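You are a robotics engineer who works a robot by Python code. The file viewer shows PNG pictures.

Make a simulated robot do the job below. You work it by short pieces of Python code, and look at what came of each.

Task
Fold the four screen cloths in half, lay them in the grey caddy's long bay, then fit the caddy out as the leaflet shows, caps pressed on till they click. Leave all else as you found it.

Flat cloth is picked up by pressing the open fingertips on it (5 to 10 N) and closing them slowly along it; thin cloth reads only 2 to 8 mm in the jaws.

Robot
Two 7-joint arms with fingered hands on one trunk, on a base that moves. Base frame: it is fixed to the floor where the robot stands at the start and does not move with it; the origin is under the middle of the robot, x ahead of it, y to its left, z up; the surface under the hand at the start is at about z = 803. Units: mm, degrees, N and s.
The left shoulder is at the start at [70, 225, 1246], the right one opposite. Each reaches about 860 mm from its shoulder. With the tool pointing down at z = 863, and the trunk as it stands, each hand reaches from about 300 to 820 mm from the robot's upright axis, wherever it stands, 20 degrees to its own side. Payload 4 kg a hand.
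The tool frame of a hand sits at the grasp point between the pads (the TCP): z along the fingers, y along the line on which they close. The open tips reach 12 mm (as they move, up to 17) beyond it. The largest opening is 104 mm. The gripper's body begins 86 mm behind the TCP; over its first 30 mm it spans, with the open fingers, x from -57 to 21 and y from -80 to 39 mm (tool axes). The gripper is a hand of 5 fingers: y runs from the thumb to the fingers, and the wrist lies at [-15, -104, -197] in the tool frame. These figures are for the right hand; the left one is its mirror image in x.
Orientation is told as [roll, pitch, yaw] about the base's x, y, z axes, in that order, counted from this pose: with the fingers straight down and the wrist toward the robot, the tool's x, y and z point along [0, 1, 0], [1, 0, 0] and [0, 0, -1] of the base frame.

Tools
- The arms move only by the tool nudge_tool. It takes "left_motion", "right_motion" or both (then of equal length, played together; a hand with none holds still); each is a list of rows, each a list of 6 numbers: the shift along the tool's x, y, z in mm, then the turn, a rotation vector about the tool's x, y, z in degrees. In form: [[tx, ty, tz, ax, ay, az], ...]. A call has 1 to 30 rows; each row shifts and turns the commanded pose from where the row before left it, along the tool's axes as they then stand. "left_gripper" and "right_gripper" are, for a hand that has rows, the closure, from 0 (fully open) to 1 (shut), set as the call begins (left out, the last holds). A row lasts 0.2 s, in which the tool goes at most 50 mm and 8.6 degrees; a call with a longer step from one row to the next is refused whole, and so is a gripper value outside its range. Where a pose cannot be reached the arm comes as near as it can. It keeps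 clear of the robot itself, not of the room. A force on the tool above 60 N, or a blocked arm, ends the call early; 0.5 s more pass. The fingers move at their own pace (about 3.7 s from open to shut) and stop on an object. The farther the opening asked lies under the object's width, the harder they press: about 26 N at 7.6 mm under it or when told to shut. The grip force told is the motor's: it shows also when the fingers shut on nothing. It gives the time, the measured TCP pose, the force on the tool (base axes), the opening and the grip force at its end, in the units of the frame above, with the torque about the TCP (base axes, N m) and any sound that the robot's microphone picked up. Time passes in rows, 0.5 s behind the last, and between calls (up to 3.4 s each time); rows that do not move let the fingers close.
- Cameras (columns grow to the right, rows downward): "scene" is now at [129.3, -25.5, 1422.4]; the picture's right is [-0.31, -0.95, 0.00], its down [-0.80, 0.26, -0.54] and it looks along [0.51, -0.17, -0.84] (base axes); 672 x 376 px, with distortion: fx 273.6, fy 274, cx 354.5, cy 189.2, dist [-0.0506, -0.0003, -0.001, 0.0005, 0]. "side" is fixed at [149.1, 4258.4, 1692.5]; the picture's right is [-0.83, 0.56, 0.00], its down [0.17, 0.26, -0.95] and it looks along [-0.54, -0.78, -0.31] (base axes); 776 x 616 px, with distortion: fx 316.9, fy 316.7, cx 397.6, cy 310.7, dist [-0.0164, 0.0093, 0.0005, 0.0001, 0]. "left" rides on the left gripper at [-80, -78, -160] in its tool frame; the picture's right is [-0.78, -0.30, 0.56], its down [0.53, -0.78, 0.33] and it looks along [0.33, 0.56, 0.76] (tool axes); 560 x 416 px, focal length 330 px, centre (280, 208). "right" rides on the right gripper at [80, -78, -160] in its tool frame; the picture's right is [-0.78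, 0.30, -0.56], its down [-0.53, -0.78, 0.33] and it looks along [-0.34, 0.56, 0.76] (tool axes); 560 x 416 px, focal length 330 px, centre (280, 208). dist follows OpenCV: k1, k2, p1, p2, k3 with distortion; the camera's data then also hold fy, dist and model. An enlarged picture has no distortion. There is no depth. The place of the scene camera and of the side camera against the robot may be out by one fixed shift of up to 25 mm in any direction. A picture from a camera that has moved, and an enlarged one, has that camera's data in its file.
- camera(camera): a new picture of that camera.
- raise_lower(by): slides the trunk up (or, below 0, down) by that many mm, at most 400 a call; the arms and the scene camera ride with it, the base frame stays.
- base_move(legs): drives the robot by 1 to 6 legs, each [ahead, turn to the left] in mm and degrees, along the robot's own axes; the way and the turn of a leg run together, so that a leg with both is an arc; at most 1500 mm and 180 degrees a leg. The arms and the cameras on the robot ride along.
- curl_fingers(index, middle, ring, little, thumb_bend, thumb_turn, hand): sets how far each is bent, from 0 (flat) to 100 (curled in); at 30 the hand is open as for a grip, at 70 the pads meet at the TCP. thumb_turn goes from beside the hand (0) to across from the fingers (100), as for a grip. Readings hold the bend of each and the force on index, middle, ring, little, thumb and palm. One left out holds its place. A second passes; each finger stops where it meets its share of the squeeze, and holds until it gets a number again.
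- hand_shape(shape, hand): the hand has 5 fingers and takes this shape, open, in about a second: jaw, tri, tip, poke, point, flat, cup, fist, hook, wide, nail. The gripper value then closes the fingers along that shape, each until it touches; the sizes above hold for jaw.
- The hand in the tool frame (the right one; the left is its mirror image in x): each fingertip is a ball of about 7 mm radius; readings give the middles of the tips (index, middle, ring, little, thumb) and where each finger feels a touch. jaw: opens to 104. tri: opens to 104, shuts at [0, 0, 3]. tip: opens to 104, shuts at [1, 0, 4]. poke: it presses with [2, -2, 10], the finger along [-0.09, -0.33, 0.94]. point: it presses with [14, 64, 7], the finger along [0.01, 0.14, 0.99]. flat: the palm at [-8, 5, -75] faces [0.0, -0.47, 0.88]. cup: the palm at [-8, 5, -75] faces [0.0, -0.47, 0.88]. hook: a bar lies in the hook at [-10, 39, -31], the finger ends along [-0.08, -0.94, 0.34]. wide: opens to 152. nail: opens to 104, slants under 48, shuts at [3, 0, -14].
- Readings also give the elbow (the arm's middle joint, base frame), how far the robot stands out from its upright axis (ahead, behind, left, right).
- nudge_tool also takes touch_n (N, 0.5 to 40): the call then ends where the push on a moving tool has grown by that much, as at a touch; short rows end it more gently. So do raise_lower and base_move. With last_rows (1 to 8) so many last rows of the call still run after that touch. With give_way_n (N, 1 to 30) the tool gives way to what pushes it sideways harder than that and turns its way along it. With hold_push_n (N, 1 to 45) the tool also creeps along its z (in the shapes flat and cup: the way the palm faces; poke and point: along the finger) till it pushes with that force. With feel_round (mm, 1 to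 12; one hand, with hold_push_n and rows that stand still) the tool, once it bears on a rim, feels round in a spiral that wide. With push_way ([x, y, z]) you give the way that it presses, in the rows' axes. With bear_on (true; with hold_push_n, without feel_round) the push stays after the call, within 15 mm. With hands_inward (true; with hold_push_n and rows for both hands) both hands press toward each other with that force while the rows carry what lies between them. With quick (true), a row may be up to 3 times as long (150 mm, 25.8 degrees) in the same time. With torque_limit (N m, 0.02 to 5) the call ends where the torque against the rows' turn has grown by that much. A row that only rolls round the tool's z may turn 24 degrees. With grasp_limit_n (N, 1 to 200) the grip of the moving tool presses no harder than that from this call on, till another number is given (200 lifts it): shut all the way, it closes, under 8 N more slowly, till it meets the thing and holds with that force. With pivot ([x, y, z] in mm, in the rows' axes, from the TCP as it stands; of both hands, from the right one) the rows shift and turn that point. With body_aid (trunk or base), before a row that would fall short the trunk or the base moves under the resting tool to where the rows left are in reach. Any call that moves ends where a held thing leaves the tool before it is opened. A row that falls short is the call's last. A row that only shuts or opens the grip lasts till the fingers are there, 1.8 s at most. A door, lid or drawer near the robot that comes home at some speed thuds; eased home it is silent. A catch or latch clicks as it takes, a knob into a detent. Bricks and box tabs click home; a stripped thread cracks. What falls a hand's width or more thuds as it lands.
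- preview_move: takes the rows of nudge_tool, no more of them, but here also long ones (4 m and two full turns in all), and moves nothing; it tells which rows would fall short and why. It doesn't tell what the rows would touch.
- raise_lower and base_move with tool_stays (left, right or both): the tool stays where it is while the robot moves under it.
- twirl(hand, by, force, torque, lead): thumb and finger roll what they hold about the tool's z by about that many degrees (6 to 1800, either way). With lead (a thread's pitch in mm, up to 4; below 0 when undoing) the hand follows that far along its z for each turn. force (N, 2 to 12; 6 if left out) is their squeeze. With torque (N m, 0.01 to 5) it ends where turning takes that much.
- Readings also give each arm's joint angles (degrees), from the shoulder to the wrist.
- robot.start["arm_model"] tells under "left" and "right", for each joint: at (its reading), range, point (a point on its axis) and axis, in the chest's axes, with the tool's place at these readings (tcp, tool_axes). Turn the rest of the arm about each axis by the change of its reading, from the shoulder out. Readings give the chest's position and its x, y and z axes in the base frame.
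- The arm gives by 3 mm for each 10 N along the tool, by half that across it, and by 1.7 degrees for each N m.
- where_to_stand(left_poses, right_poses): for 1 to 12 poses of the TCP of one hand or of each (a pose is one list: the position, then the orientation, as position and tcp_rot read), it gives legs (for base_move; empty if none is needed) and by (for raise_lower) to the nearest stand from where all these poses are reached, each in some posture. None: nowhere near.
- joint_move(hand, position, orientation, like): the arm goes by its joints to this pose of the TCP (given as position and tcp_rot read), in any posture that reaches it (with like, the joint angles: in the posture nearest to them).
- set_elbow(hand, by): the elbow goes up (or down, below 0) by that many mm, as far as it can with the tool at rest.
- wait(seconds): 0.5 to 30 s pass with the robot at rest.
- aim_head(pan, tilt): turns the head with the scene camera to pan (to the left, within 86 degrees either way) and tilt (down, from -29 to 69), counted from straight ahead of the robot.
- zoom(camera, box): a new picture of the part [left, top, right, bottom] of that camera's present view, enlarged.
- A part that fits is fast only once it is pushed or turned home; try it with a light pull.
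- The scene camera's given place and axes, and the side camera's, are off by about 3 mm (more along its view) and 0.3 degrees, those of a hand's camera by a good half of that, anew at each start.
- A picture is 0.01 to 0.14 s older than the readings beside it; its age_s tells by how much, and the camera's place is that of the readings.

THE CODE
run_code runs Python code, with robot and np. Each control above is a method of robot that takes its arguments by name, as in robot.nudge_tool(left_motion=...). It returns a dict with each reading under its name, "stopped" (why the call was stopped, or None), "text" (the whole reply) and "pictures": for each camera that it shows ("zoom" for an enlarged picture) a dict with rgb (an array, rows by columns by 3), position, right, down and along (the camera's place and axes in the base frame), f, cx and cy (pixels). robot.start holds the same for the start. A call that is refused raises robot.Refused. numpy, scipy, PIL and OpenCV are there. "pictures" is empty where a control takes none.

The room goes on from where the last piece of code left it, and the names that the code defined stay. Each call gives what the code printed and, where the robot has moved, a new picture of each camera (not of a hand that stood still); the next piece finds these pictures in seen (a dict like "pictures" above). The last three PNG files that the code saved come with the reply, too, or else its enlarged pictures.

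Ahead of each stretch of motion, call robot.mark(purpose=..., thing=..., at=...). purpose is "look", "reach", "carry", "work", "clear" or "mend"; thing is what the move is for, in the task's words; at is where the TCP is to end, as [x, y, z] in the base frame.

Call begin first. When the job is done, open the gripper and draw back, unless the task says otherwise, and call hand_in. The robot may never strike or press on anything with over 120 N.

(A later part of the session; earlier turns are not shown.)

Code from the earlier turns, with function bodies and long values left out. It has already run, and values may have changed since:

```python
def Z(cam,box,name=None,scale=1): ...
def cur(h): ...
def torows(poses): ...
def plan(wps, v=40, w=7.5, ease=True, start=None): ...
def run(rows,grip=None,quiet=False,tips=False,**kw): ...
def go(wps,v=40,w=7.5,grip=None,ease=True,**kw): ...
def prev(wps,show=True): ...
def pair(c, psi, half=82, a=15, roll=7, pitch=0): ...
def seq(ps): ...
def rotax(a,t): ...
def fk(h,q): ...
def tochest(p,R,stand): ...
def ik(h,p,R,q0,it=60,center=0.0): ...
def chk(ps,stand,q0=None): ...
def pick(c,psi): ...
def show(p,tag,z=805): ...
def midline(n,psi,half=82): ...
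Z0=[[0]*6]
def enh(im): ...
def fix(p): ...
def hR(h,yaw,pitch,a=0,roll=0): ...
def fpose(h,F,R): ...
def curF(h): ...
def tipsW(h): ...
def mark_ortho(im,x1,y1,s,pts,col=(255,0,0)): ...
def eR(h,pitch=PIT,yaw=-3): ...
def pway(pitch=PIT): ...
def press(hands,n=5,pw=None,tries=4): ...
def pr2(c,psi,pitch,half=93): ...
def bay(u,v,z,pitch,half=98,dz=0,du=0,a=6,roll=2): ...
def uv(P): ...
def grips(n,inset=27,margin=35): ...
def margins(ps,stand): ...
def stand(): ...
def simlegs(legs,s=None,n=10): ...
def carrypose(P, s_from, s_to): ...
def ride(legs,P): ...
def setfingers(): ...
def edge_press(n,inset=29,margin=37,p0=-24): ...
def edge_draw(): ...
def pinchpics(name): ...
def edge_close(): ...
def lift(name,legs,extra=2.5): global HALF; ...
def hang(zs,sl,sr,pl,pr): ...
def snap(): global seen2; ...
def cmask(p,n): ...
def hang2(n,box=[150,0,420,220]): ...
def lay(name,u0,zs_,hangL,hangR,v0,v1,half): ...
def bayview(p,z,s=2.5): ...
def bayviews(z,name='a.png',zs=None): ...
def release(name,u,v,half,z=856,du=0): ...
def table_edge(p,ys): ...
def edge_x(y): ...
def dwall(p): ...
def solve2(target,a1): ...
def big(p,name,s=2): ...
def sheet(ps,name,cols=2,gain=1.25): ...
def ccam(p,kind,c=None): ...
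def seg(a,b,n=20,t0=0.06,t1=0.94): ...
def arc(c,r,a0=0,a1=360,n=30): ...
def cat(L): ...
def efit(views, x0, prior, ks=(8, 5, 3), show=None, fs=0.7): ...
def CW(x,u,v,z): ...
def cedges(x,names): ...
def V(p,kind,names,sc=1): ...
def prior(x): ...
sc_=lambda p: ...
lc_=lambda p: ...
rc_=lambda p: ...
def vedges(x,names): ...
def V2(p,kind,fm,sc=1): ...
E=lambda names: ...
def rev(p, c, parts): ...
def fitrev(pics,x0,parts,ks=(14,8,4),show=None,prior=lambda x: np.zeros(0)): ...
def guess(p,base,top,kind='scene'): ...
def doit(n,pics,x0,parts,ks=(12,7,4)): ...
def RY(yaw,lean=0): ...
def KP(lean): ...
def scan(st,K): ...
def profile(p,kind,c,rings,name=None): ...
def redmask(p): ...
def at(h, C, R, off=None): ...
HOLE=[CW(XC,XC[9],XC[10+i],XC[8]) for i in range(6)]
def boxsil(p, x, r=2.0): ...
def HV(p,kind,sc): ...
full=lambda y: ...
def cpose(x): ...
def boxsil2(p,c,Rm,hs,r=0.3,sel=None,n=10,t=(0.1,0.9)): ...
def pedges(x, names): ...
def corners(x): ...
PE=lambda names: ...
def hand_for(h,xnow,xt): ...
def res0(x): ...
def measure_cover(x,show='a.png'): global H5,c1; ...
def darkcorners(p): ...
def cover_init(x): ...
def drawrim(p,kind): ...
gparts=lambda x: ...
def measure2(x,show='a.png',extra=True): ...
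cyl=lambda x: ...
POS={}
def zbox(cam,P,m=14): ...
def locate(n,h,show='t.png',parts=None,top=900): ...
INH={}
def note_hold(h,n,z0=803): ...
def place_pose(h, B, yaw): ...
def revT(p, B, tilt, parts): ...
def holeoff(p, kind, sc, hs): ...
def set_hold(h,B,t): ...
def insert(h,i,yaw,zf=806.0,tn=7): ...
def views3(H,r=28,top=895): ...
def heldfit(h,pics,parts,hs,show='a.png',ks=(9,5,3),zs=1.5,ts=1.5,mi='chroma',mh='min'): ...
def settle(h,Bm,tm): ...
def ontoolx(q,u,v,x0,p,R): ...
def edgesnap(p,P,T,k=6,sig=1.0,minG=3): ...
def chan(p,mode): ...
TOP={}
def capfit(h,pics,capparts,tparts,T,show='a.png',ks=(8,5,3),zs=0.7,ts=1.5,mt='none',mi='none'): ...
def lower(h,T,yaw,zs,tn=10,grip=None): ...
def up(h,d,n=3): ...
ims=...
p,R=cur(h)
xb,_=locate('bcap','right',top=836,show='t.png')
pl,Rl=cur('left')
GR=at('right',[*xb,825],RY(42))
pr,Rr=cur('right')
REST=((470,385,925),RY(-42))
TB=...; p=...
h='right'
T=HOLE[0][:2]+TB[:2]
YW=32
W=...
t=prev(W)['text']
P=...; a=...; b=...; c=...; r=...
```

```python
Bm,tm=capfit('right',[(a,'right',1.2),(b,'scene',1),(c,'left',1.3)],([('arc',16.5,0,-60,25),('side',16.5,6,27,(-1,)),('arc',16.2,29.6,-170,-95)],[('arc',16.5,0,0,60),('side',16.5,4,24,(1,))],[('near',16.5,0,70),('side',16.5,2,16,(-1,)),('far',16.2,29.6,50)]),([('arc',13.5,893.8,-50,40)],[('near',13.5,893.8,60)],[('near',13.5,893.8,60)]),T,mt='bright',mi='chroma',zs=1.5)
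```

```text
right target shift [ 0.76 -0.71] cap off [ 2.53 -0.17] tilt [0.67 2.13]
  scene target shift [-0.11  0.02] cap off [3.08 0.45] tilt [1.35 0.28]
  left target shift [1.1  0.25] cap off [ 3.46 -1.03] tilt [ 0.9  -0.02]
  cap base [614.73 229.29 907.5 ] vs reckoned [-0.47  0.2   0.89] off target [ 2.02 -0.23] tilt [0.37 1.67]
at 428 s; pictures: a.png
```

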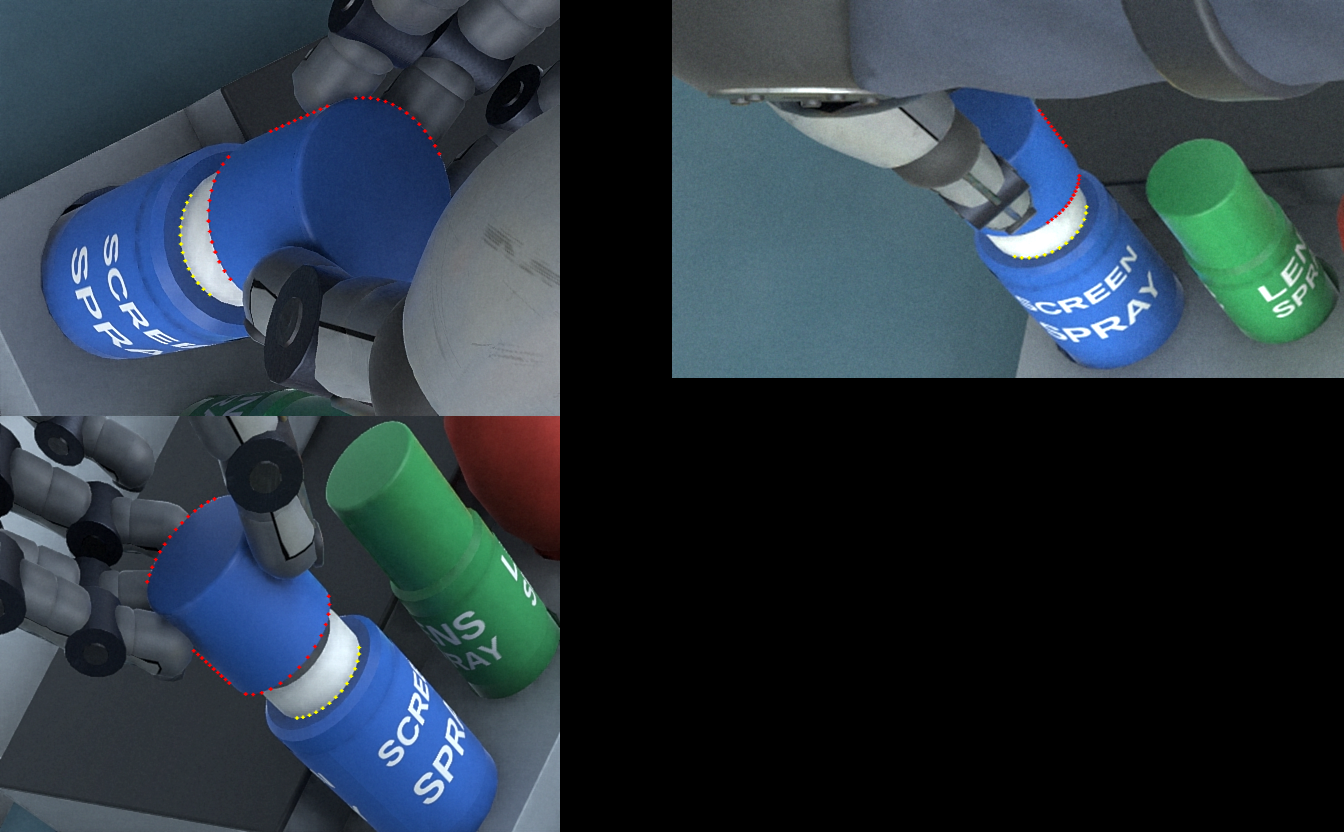

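```python
settle(h,np.array([T[0]+2.0,T[1]-0.2,0]),np.array([0.4,1.1]))
robot.mark(purpose='work',thing='blue cap',at=[float(v) for v in place_pose(h,[T[0],T[1],892],YW)[0]])
rows=torows([cur(h)]+[place_pose(h,[T[0],T[1],q],YW) for q in [906.3,905.5,903,900.5,898,895.5,893.5,892]])
r=run({h:rows},grip=0.86,grasp_limit_n=200,touch_n=9,tips=True); p,R=cur(h); zb=(p+R@INH[h][0])[2]; print(p+R@INH[h][0])
a=Z('right',zbox('right',P)); c=Z('left',zbox('left',P,8)); ims=[a,c]
if zb<896:
    r=run({h:Z0*6},hold_push_n=20,tips=True); p,R=cur(h); print('base now',p+R@INH[h][0])
    ims+=[Z('right',zbox('right',P)),Z('left',zbox('left',P,8))]
sheet(ims,'a.png',gain=1.2)
```

```text
t 430.0 stopped: None
  right [611.7, 232.9, 919.5] [-1.0, -1.0, 31.7] F [2.0, -0.2, 3.9] w 22.0 gf 25.2 ff [9.9, 9.8, 0.0, 0.1, 18.8, 0.0]
    tips [[5.4, 17.2, 3.4], [-10.9, 20.6, 3.6], [-27.2, 12.8, -0.5], [-41.7, 14.8, -12.3], [0.8, -19.7, 2.8]] q [63.3, -13.6, -89.3, 53.8, 32.0, -57.5, 58.3] elb [445.0, -128.0, 1174.0]
  > right joints allow a turn about the tool's z of: [10.0, -60.0]
  > stops so far: 1
[612.77 231.05 893.73]
t 431.7 stopped: None
  right [611.6, 233.8, 915.8] [-1.0, -1.6, 31.7] F [1.3, -2.8, 19.0] w 22.0 gf 26.0 ff [12.1, 11.3, 0.0, 0.1, 24.0, 0.0]
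    tips [[6.5, 16.6, 2.7], [-10.9, 20.6, 3.6], [-27.2, 12.8, -0.5], [-41.7, 14.8, -12.3], [0.9, -18.7, 3.2]] q [62.7, -14.1, -89.3, 52.5, 31.2, -56.4, 58.3] elb [443.0, -125.0, 1171.0]
  > right joints allow a turn about the tool's z of: [10.0, -60.0]
  > heard: snap
  > stops so far: 1
base now [612.9  232.09 890.03]
at 432 s; pictures: scene, right, side, a.png
```

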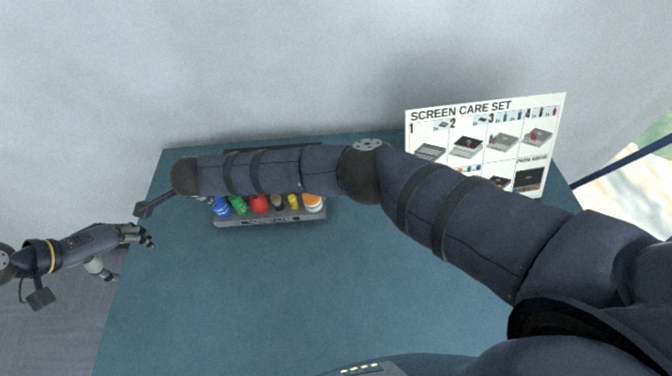

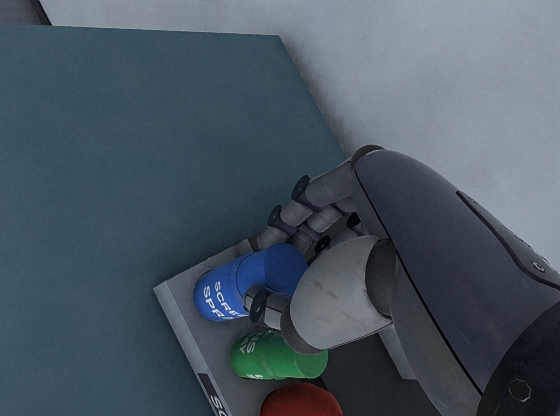

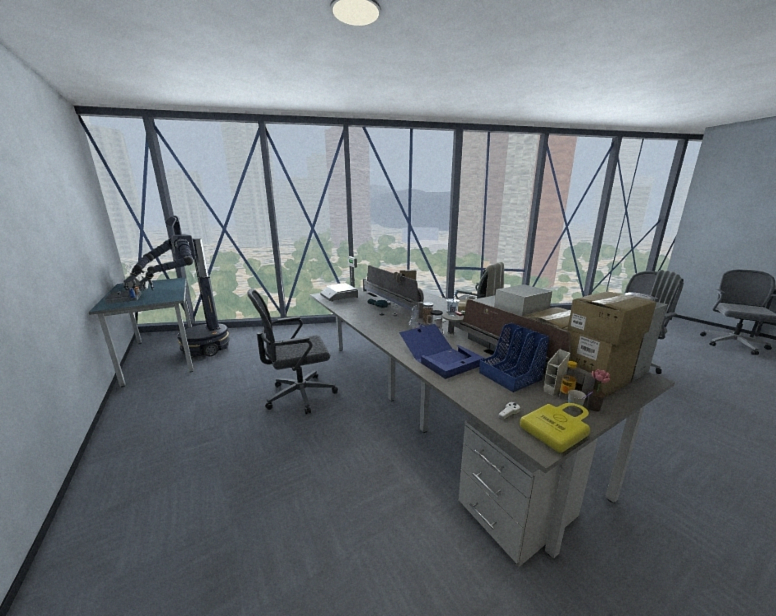

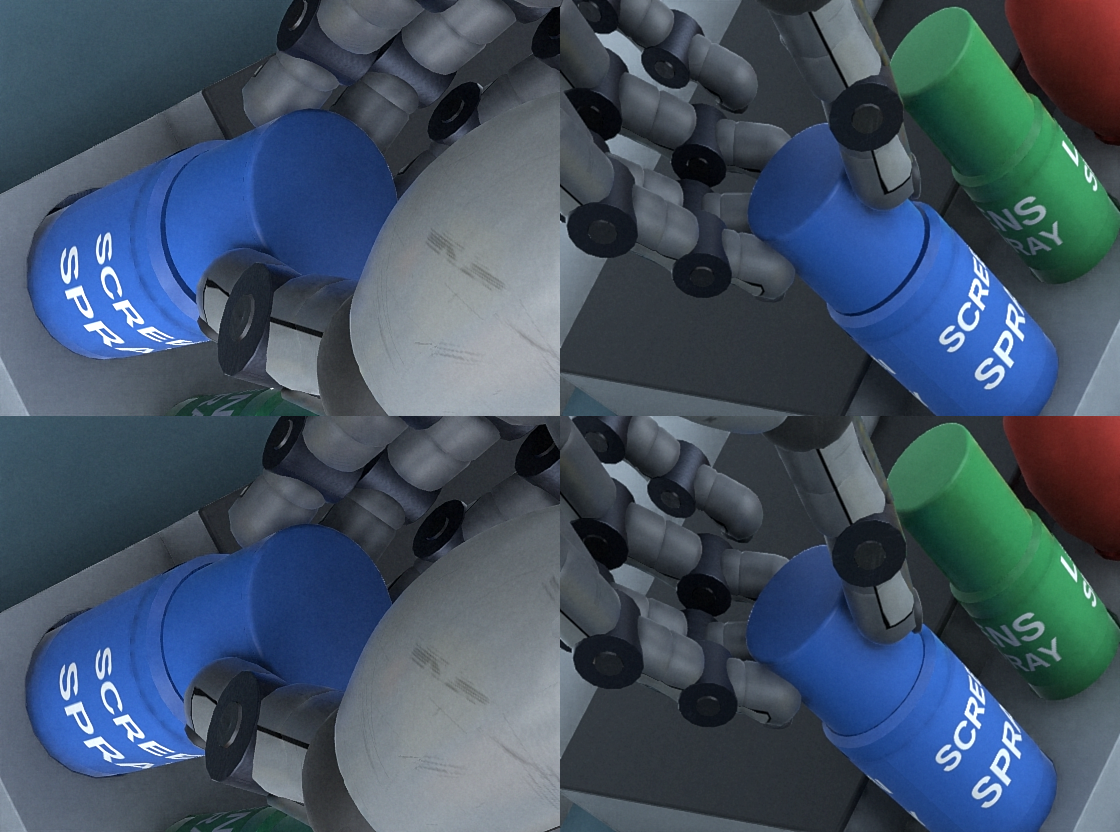

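```python
z0=cur(h)[0][2]; r=run({h:[up(h,17.5,4)]*4}); p,R=cur(h); print('base now',p+R@INH[h][0],p[2]-z0)
sheet(ims[2:]+[Z('right',zbox('right',P)),Z('left',zbox('left',P,8))],'a.png',gain=1.2)
```

```text
t 433.0 stopped: None
  right [612.4, 232.3, 921.7] [-1.0, -1.0, 31.7] F [0.0, -1.6, -2.2] w 22.3 gf 17.2 ff [7.6, 7.0, 0.0, 0.0, 12.7, 0.1]
  > right joints allow a turn about the tool's z of: [10.0, -60.0]
  > stops so far: 1
base now [613.47 230.45 895.93] 5.900000000000091
at 433 s; pictures: scene, right, side, a.png
```

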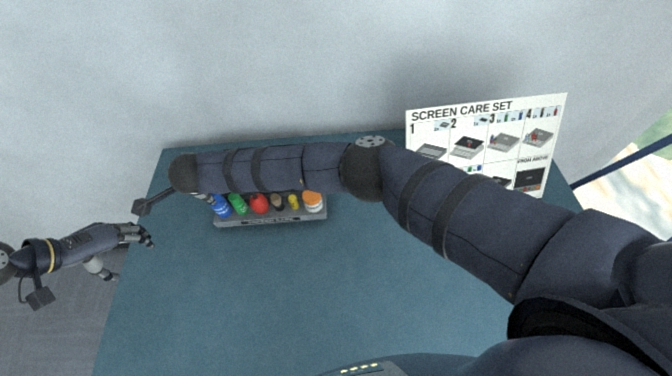

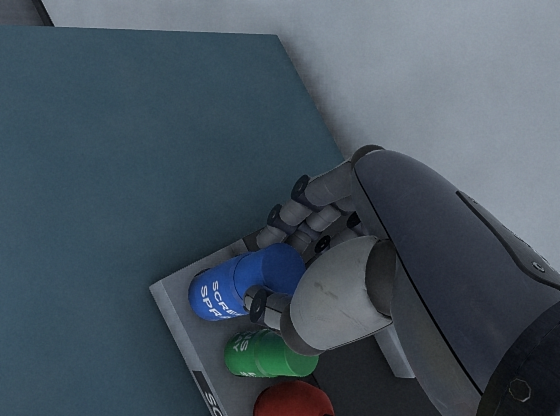

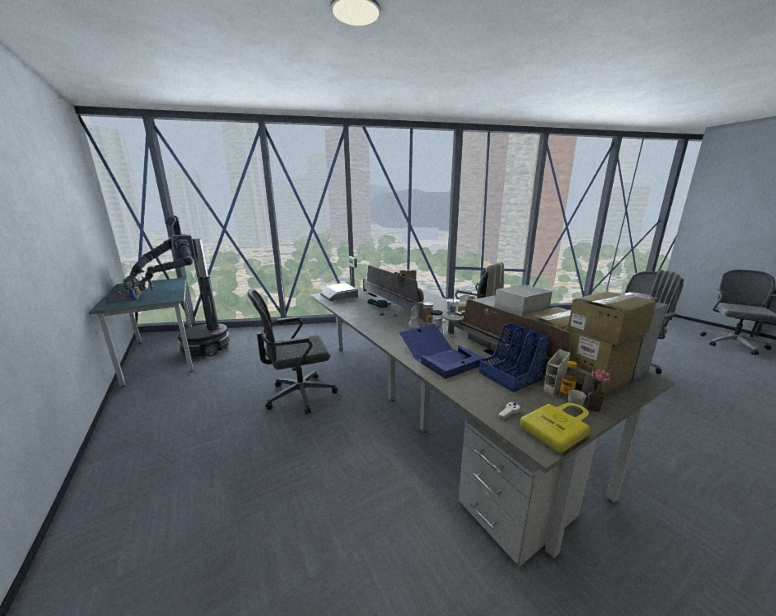

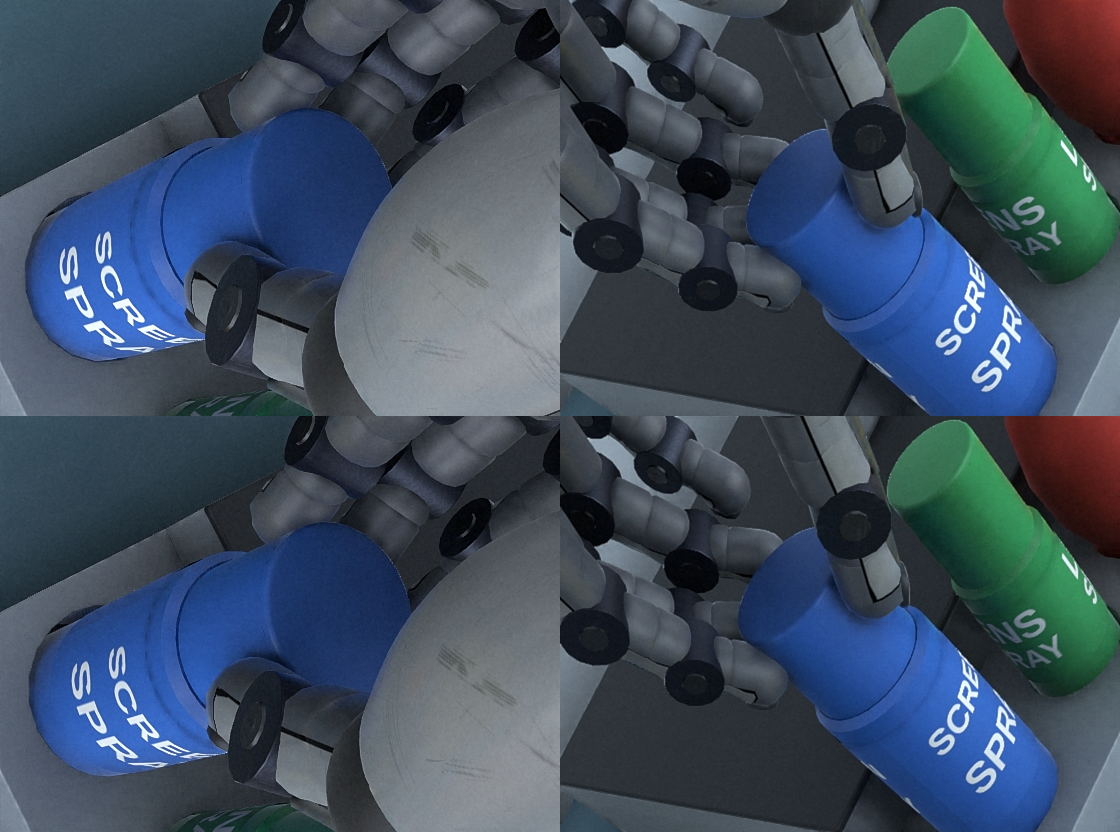

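```python
r=run({h:[up(h,-3.8,2)]*2},quiet=True); print(r['right_position'],r['right_force'])
pr,Rr=cur(h); END=((430,-335,905),RY(42))
W={h:[(pr+[0,0,12],Rr),(pr+[-6,-3,42],Rr),((535,110,965),RY(32)),((490,-120,940),RY(35)),END]}
t=prev(W)['text']
if 'every row' in t:
    robot.mark(purpose='clear',thing='blue cap',at=[float(v) for v in END[0]])
    run({h:Z0},grip=0.62,quiet=True)
    rows=plan(W,v=36)[h]; run({h:rows[:3]},quiet=True)
    r=run({h:rows[3:],'left':Z0*len(rows[3:])},grip=0.0,tips=True)
    F1=Z('scene',[200,135,340,235],'a.png',2); F2=Z('left',[150,0,400,170],'b.png',2); F3=Z('scene',[400,90,570,225],'c.png',2)
```

```text
[612.8, 232.6, 918.3] [0.6, -0.2, -2.4]
every row is in reach
right fingertips at the last pose, as now bent (base frame): [[438.0, -319.0, 904.0], [452.0, -330.0, 904.0], [456.0, -347.0, 908.0], [468.0, -357.0, 920.0], [414.0, -347.0, 905.0]]
t 440.1 stopped: None
  right [429.1, -336.0, 906.7] [-0.2, -0.2, 41.8] F [1.9, -1.1, 0.0] w 95.8 gf 0.0 ff [0.1, 0.0, 0.1, 0.0, 0.0, 0.0]
    tips [[6.1, 58.2, 2.8], [-11.4, 59.3, 3.8], [-27.0, 60.3, 0.1], [-43.8, 57.4, -18.6], [-0.3, -60.2, 0.6]] q [47.3, 94.8, -100.6, 128.4, 16.3, -15.1, 47.2] elb [223.0, -595.0, 1318.0]
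  left [468.7, 383.9, 926.3] [-0.1, -0.1, -41.5] F [0.6, 0.0, 0.7] w 95.8 gf 0.1 ff [0.0, 0.0, 0.1, 0.0, 0.1, 0.1]
    tips [[-5.7, 57.2, 2.9], [11.9, 59.0, 4.9], [29.2, 58.6, 0.7], [43.4, 54.5, -18.0], [0.0, -58.0, 0.5]] q [5.3, 68.0, -20.4, 98.2, 92.1, -50.9, -46.2] elb [97.0, 482.0, 1187.0]
  > left joints allow a turn about the tool's z of: [150.0, -130.0]
  > right joints allow a turn about the tool's z of: [130.0, 0.0]
  > stops so far: 1
at 442 s; pictures: scene, right, left, side, a.png, b.png, c.png
```

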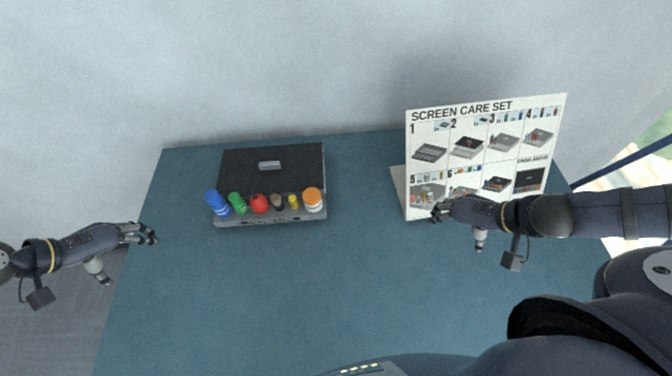

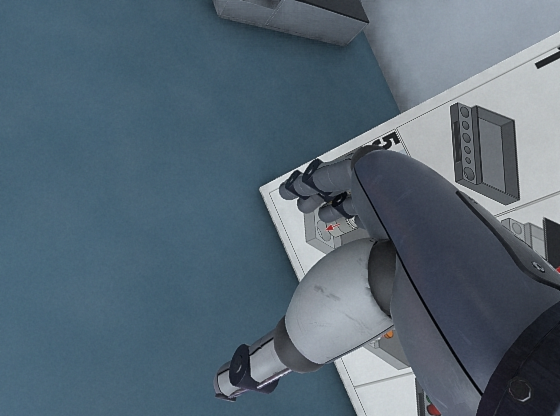

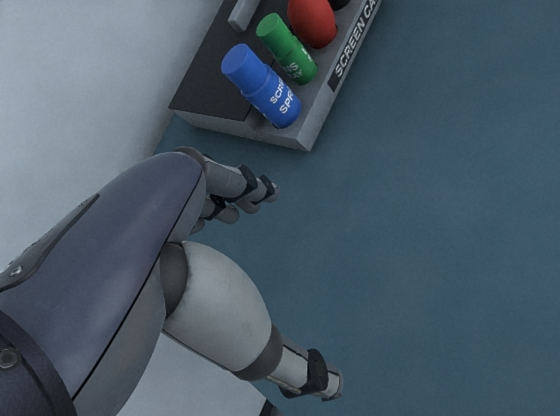

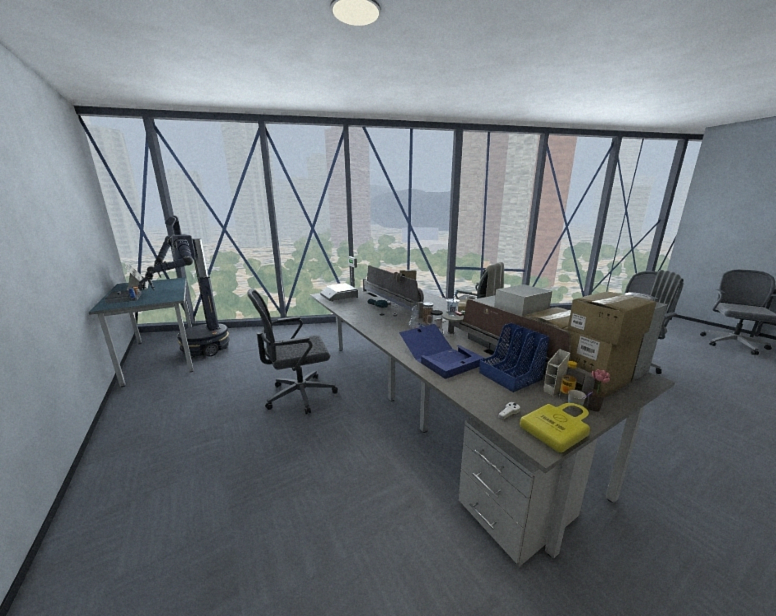

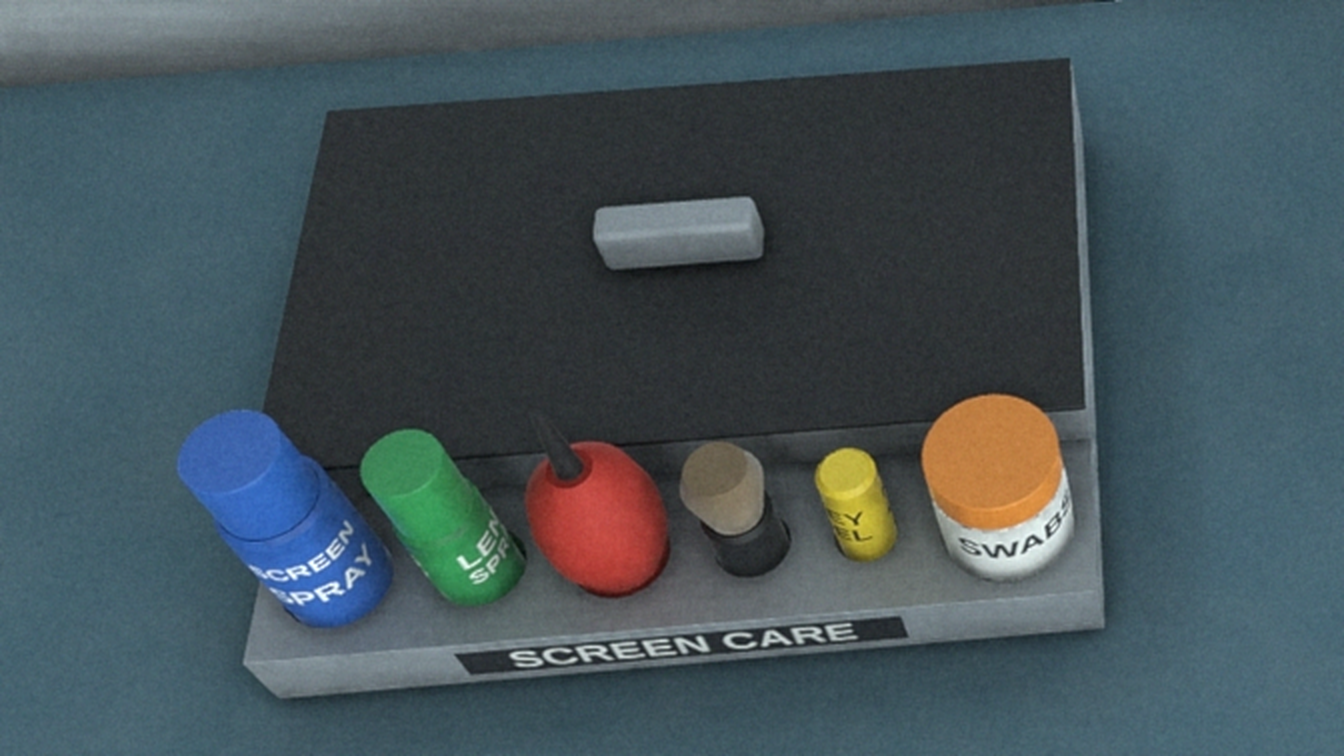

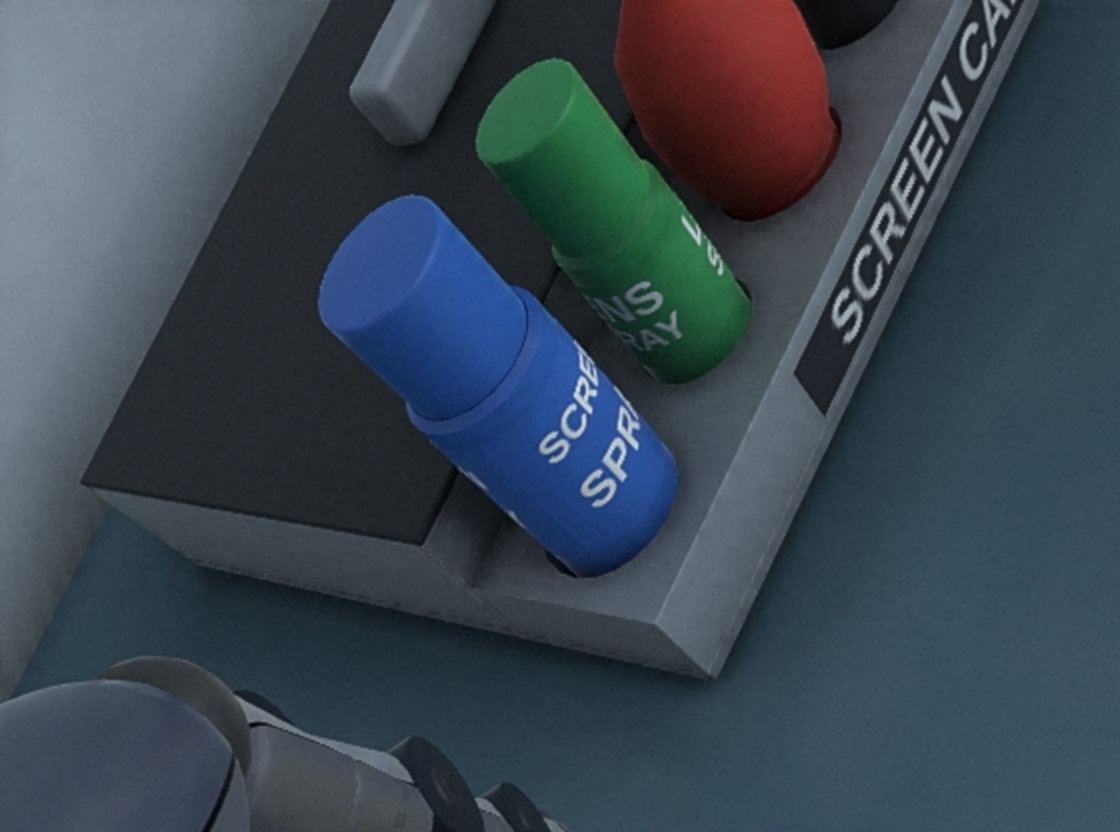

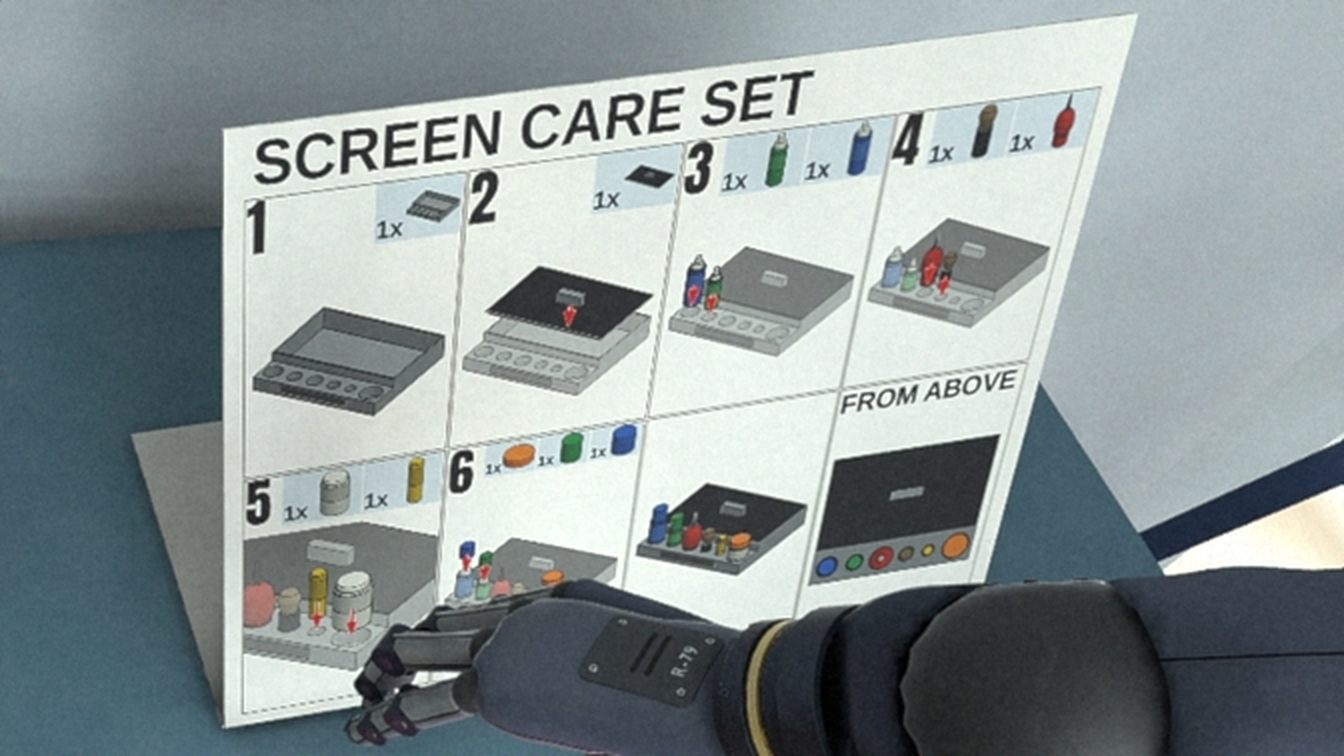

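```python
from PIL import Image
r = robot.camera(camera="scene")
p = r["pictures"]["scene"]
Image.fromarray(p["rgb"]).resize((1344,752), Image.LANCZOS).save("final_scene.png")
r2 = robot.camera(camera="left")
Image.fromarray(r2["pictures"]["left"]["rgb"]).resize((1120,832), Image.LANCZOS).save("final_left.png")
r3 = robot.camera(camera="right")
Image.fromarray(r3["pictures"]["right"]["rgb"]).resize((1120,832), Image.LANCZOS).save("final_right.png")
print(r["text"][:1500])
```

```text
taken
at 446 s; pictures: final_scene.png, final_left.png, final_right.png
```

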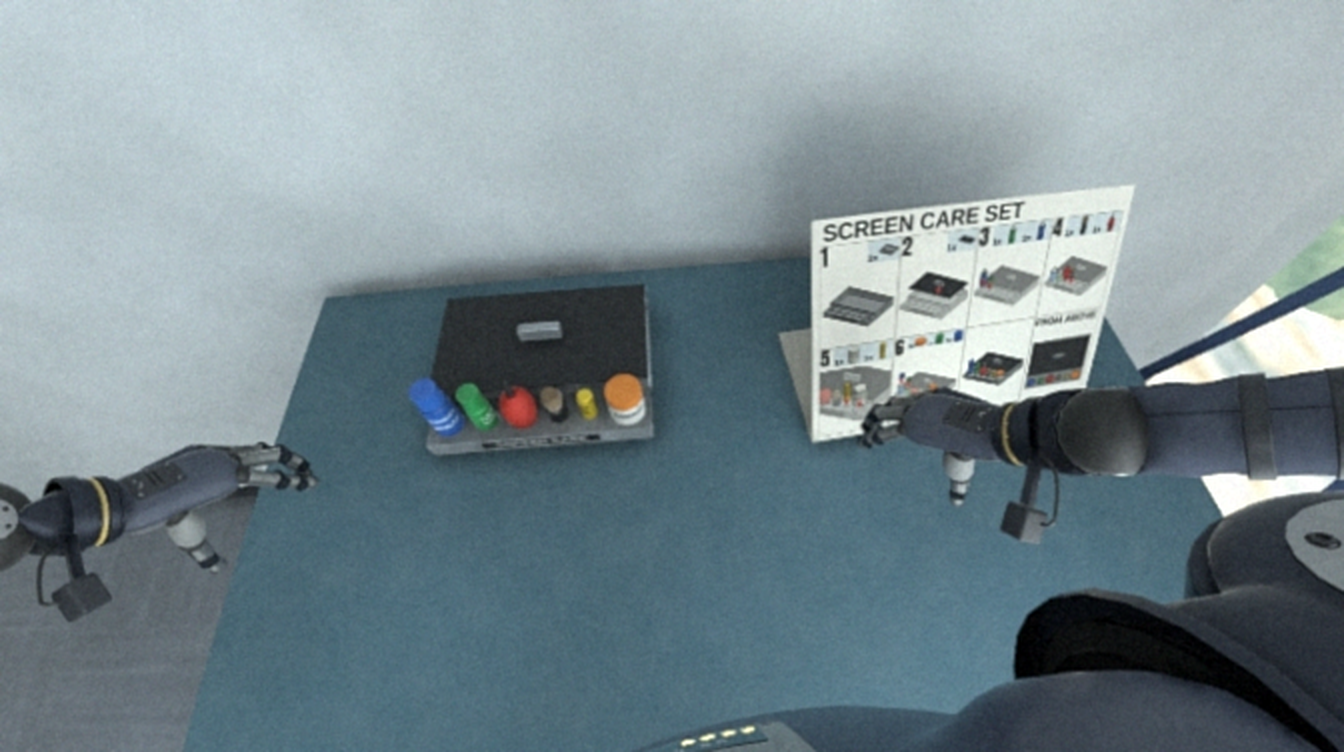

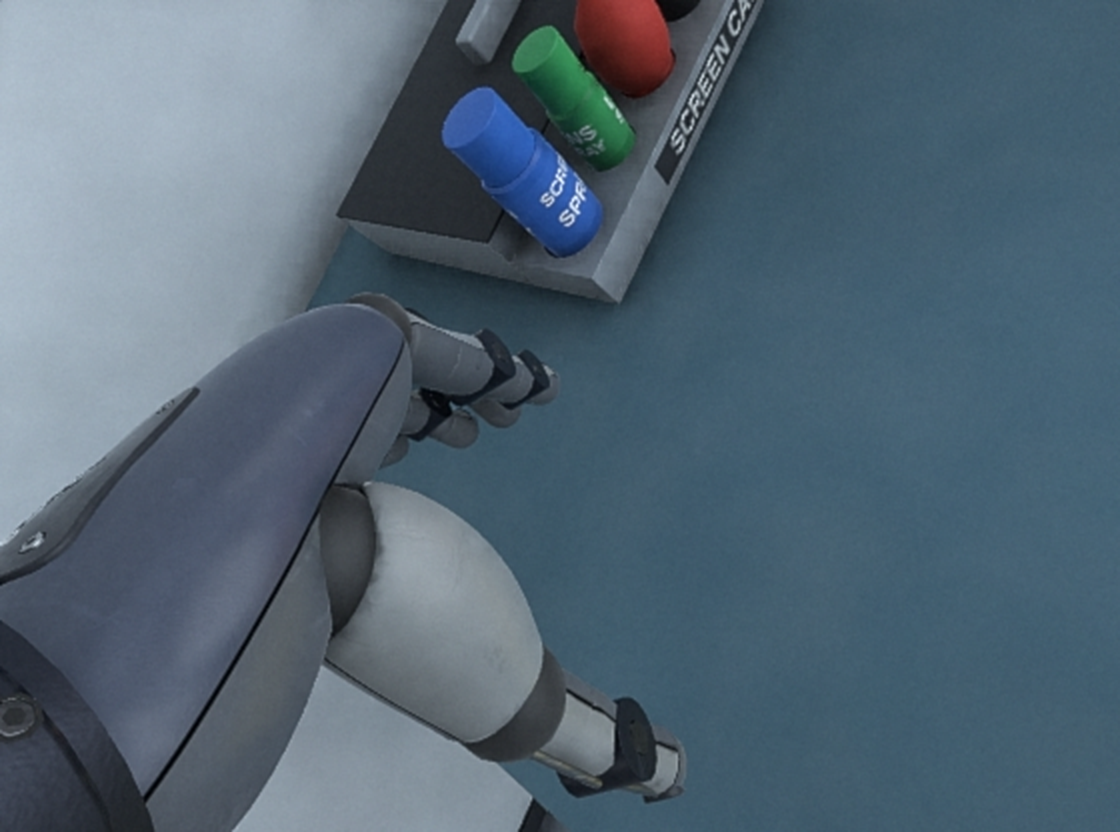

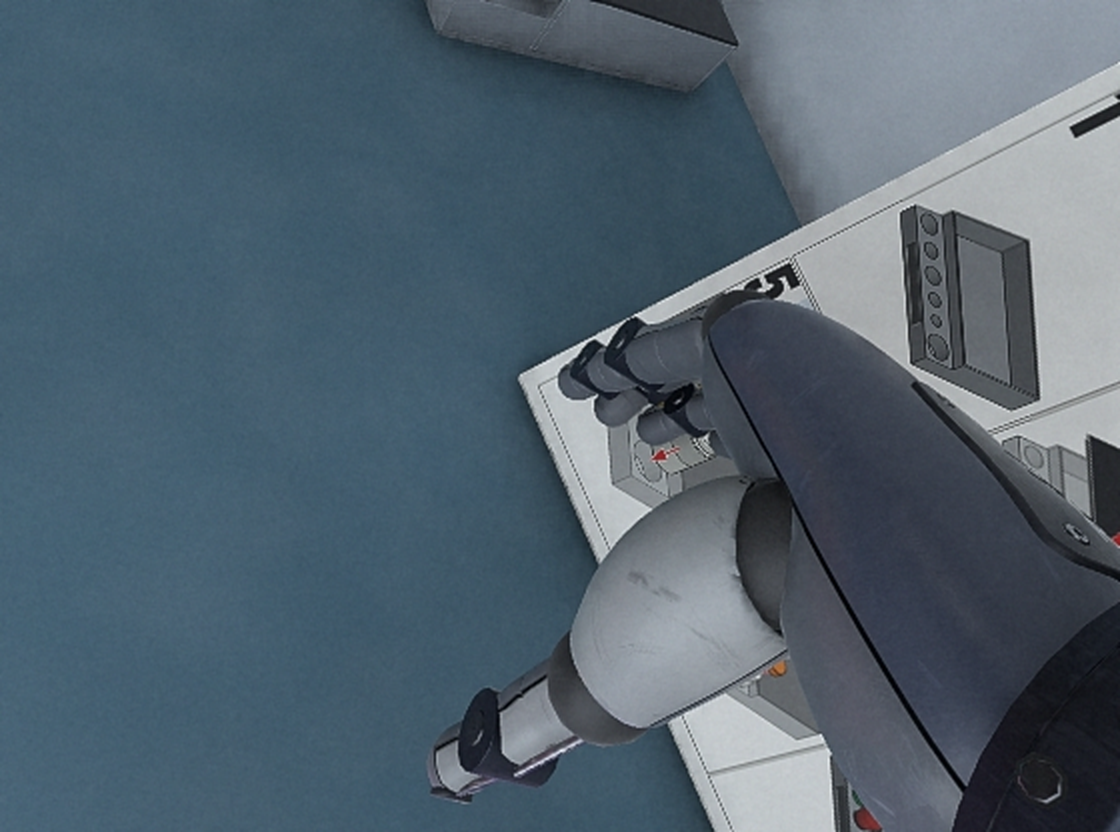

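Request:
hand_in()

```text
Handed in.
```

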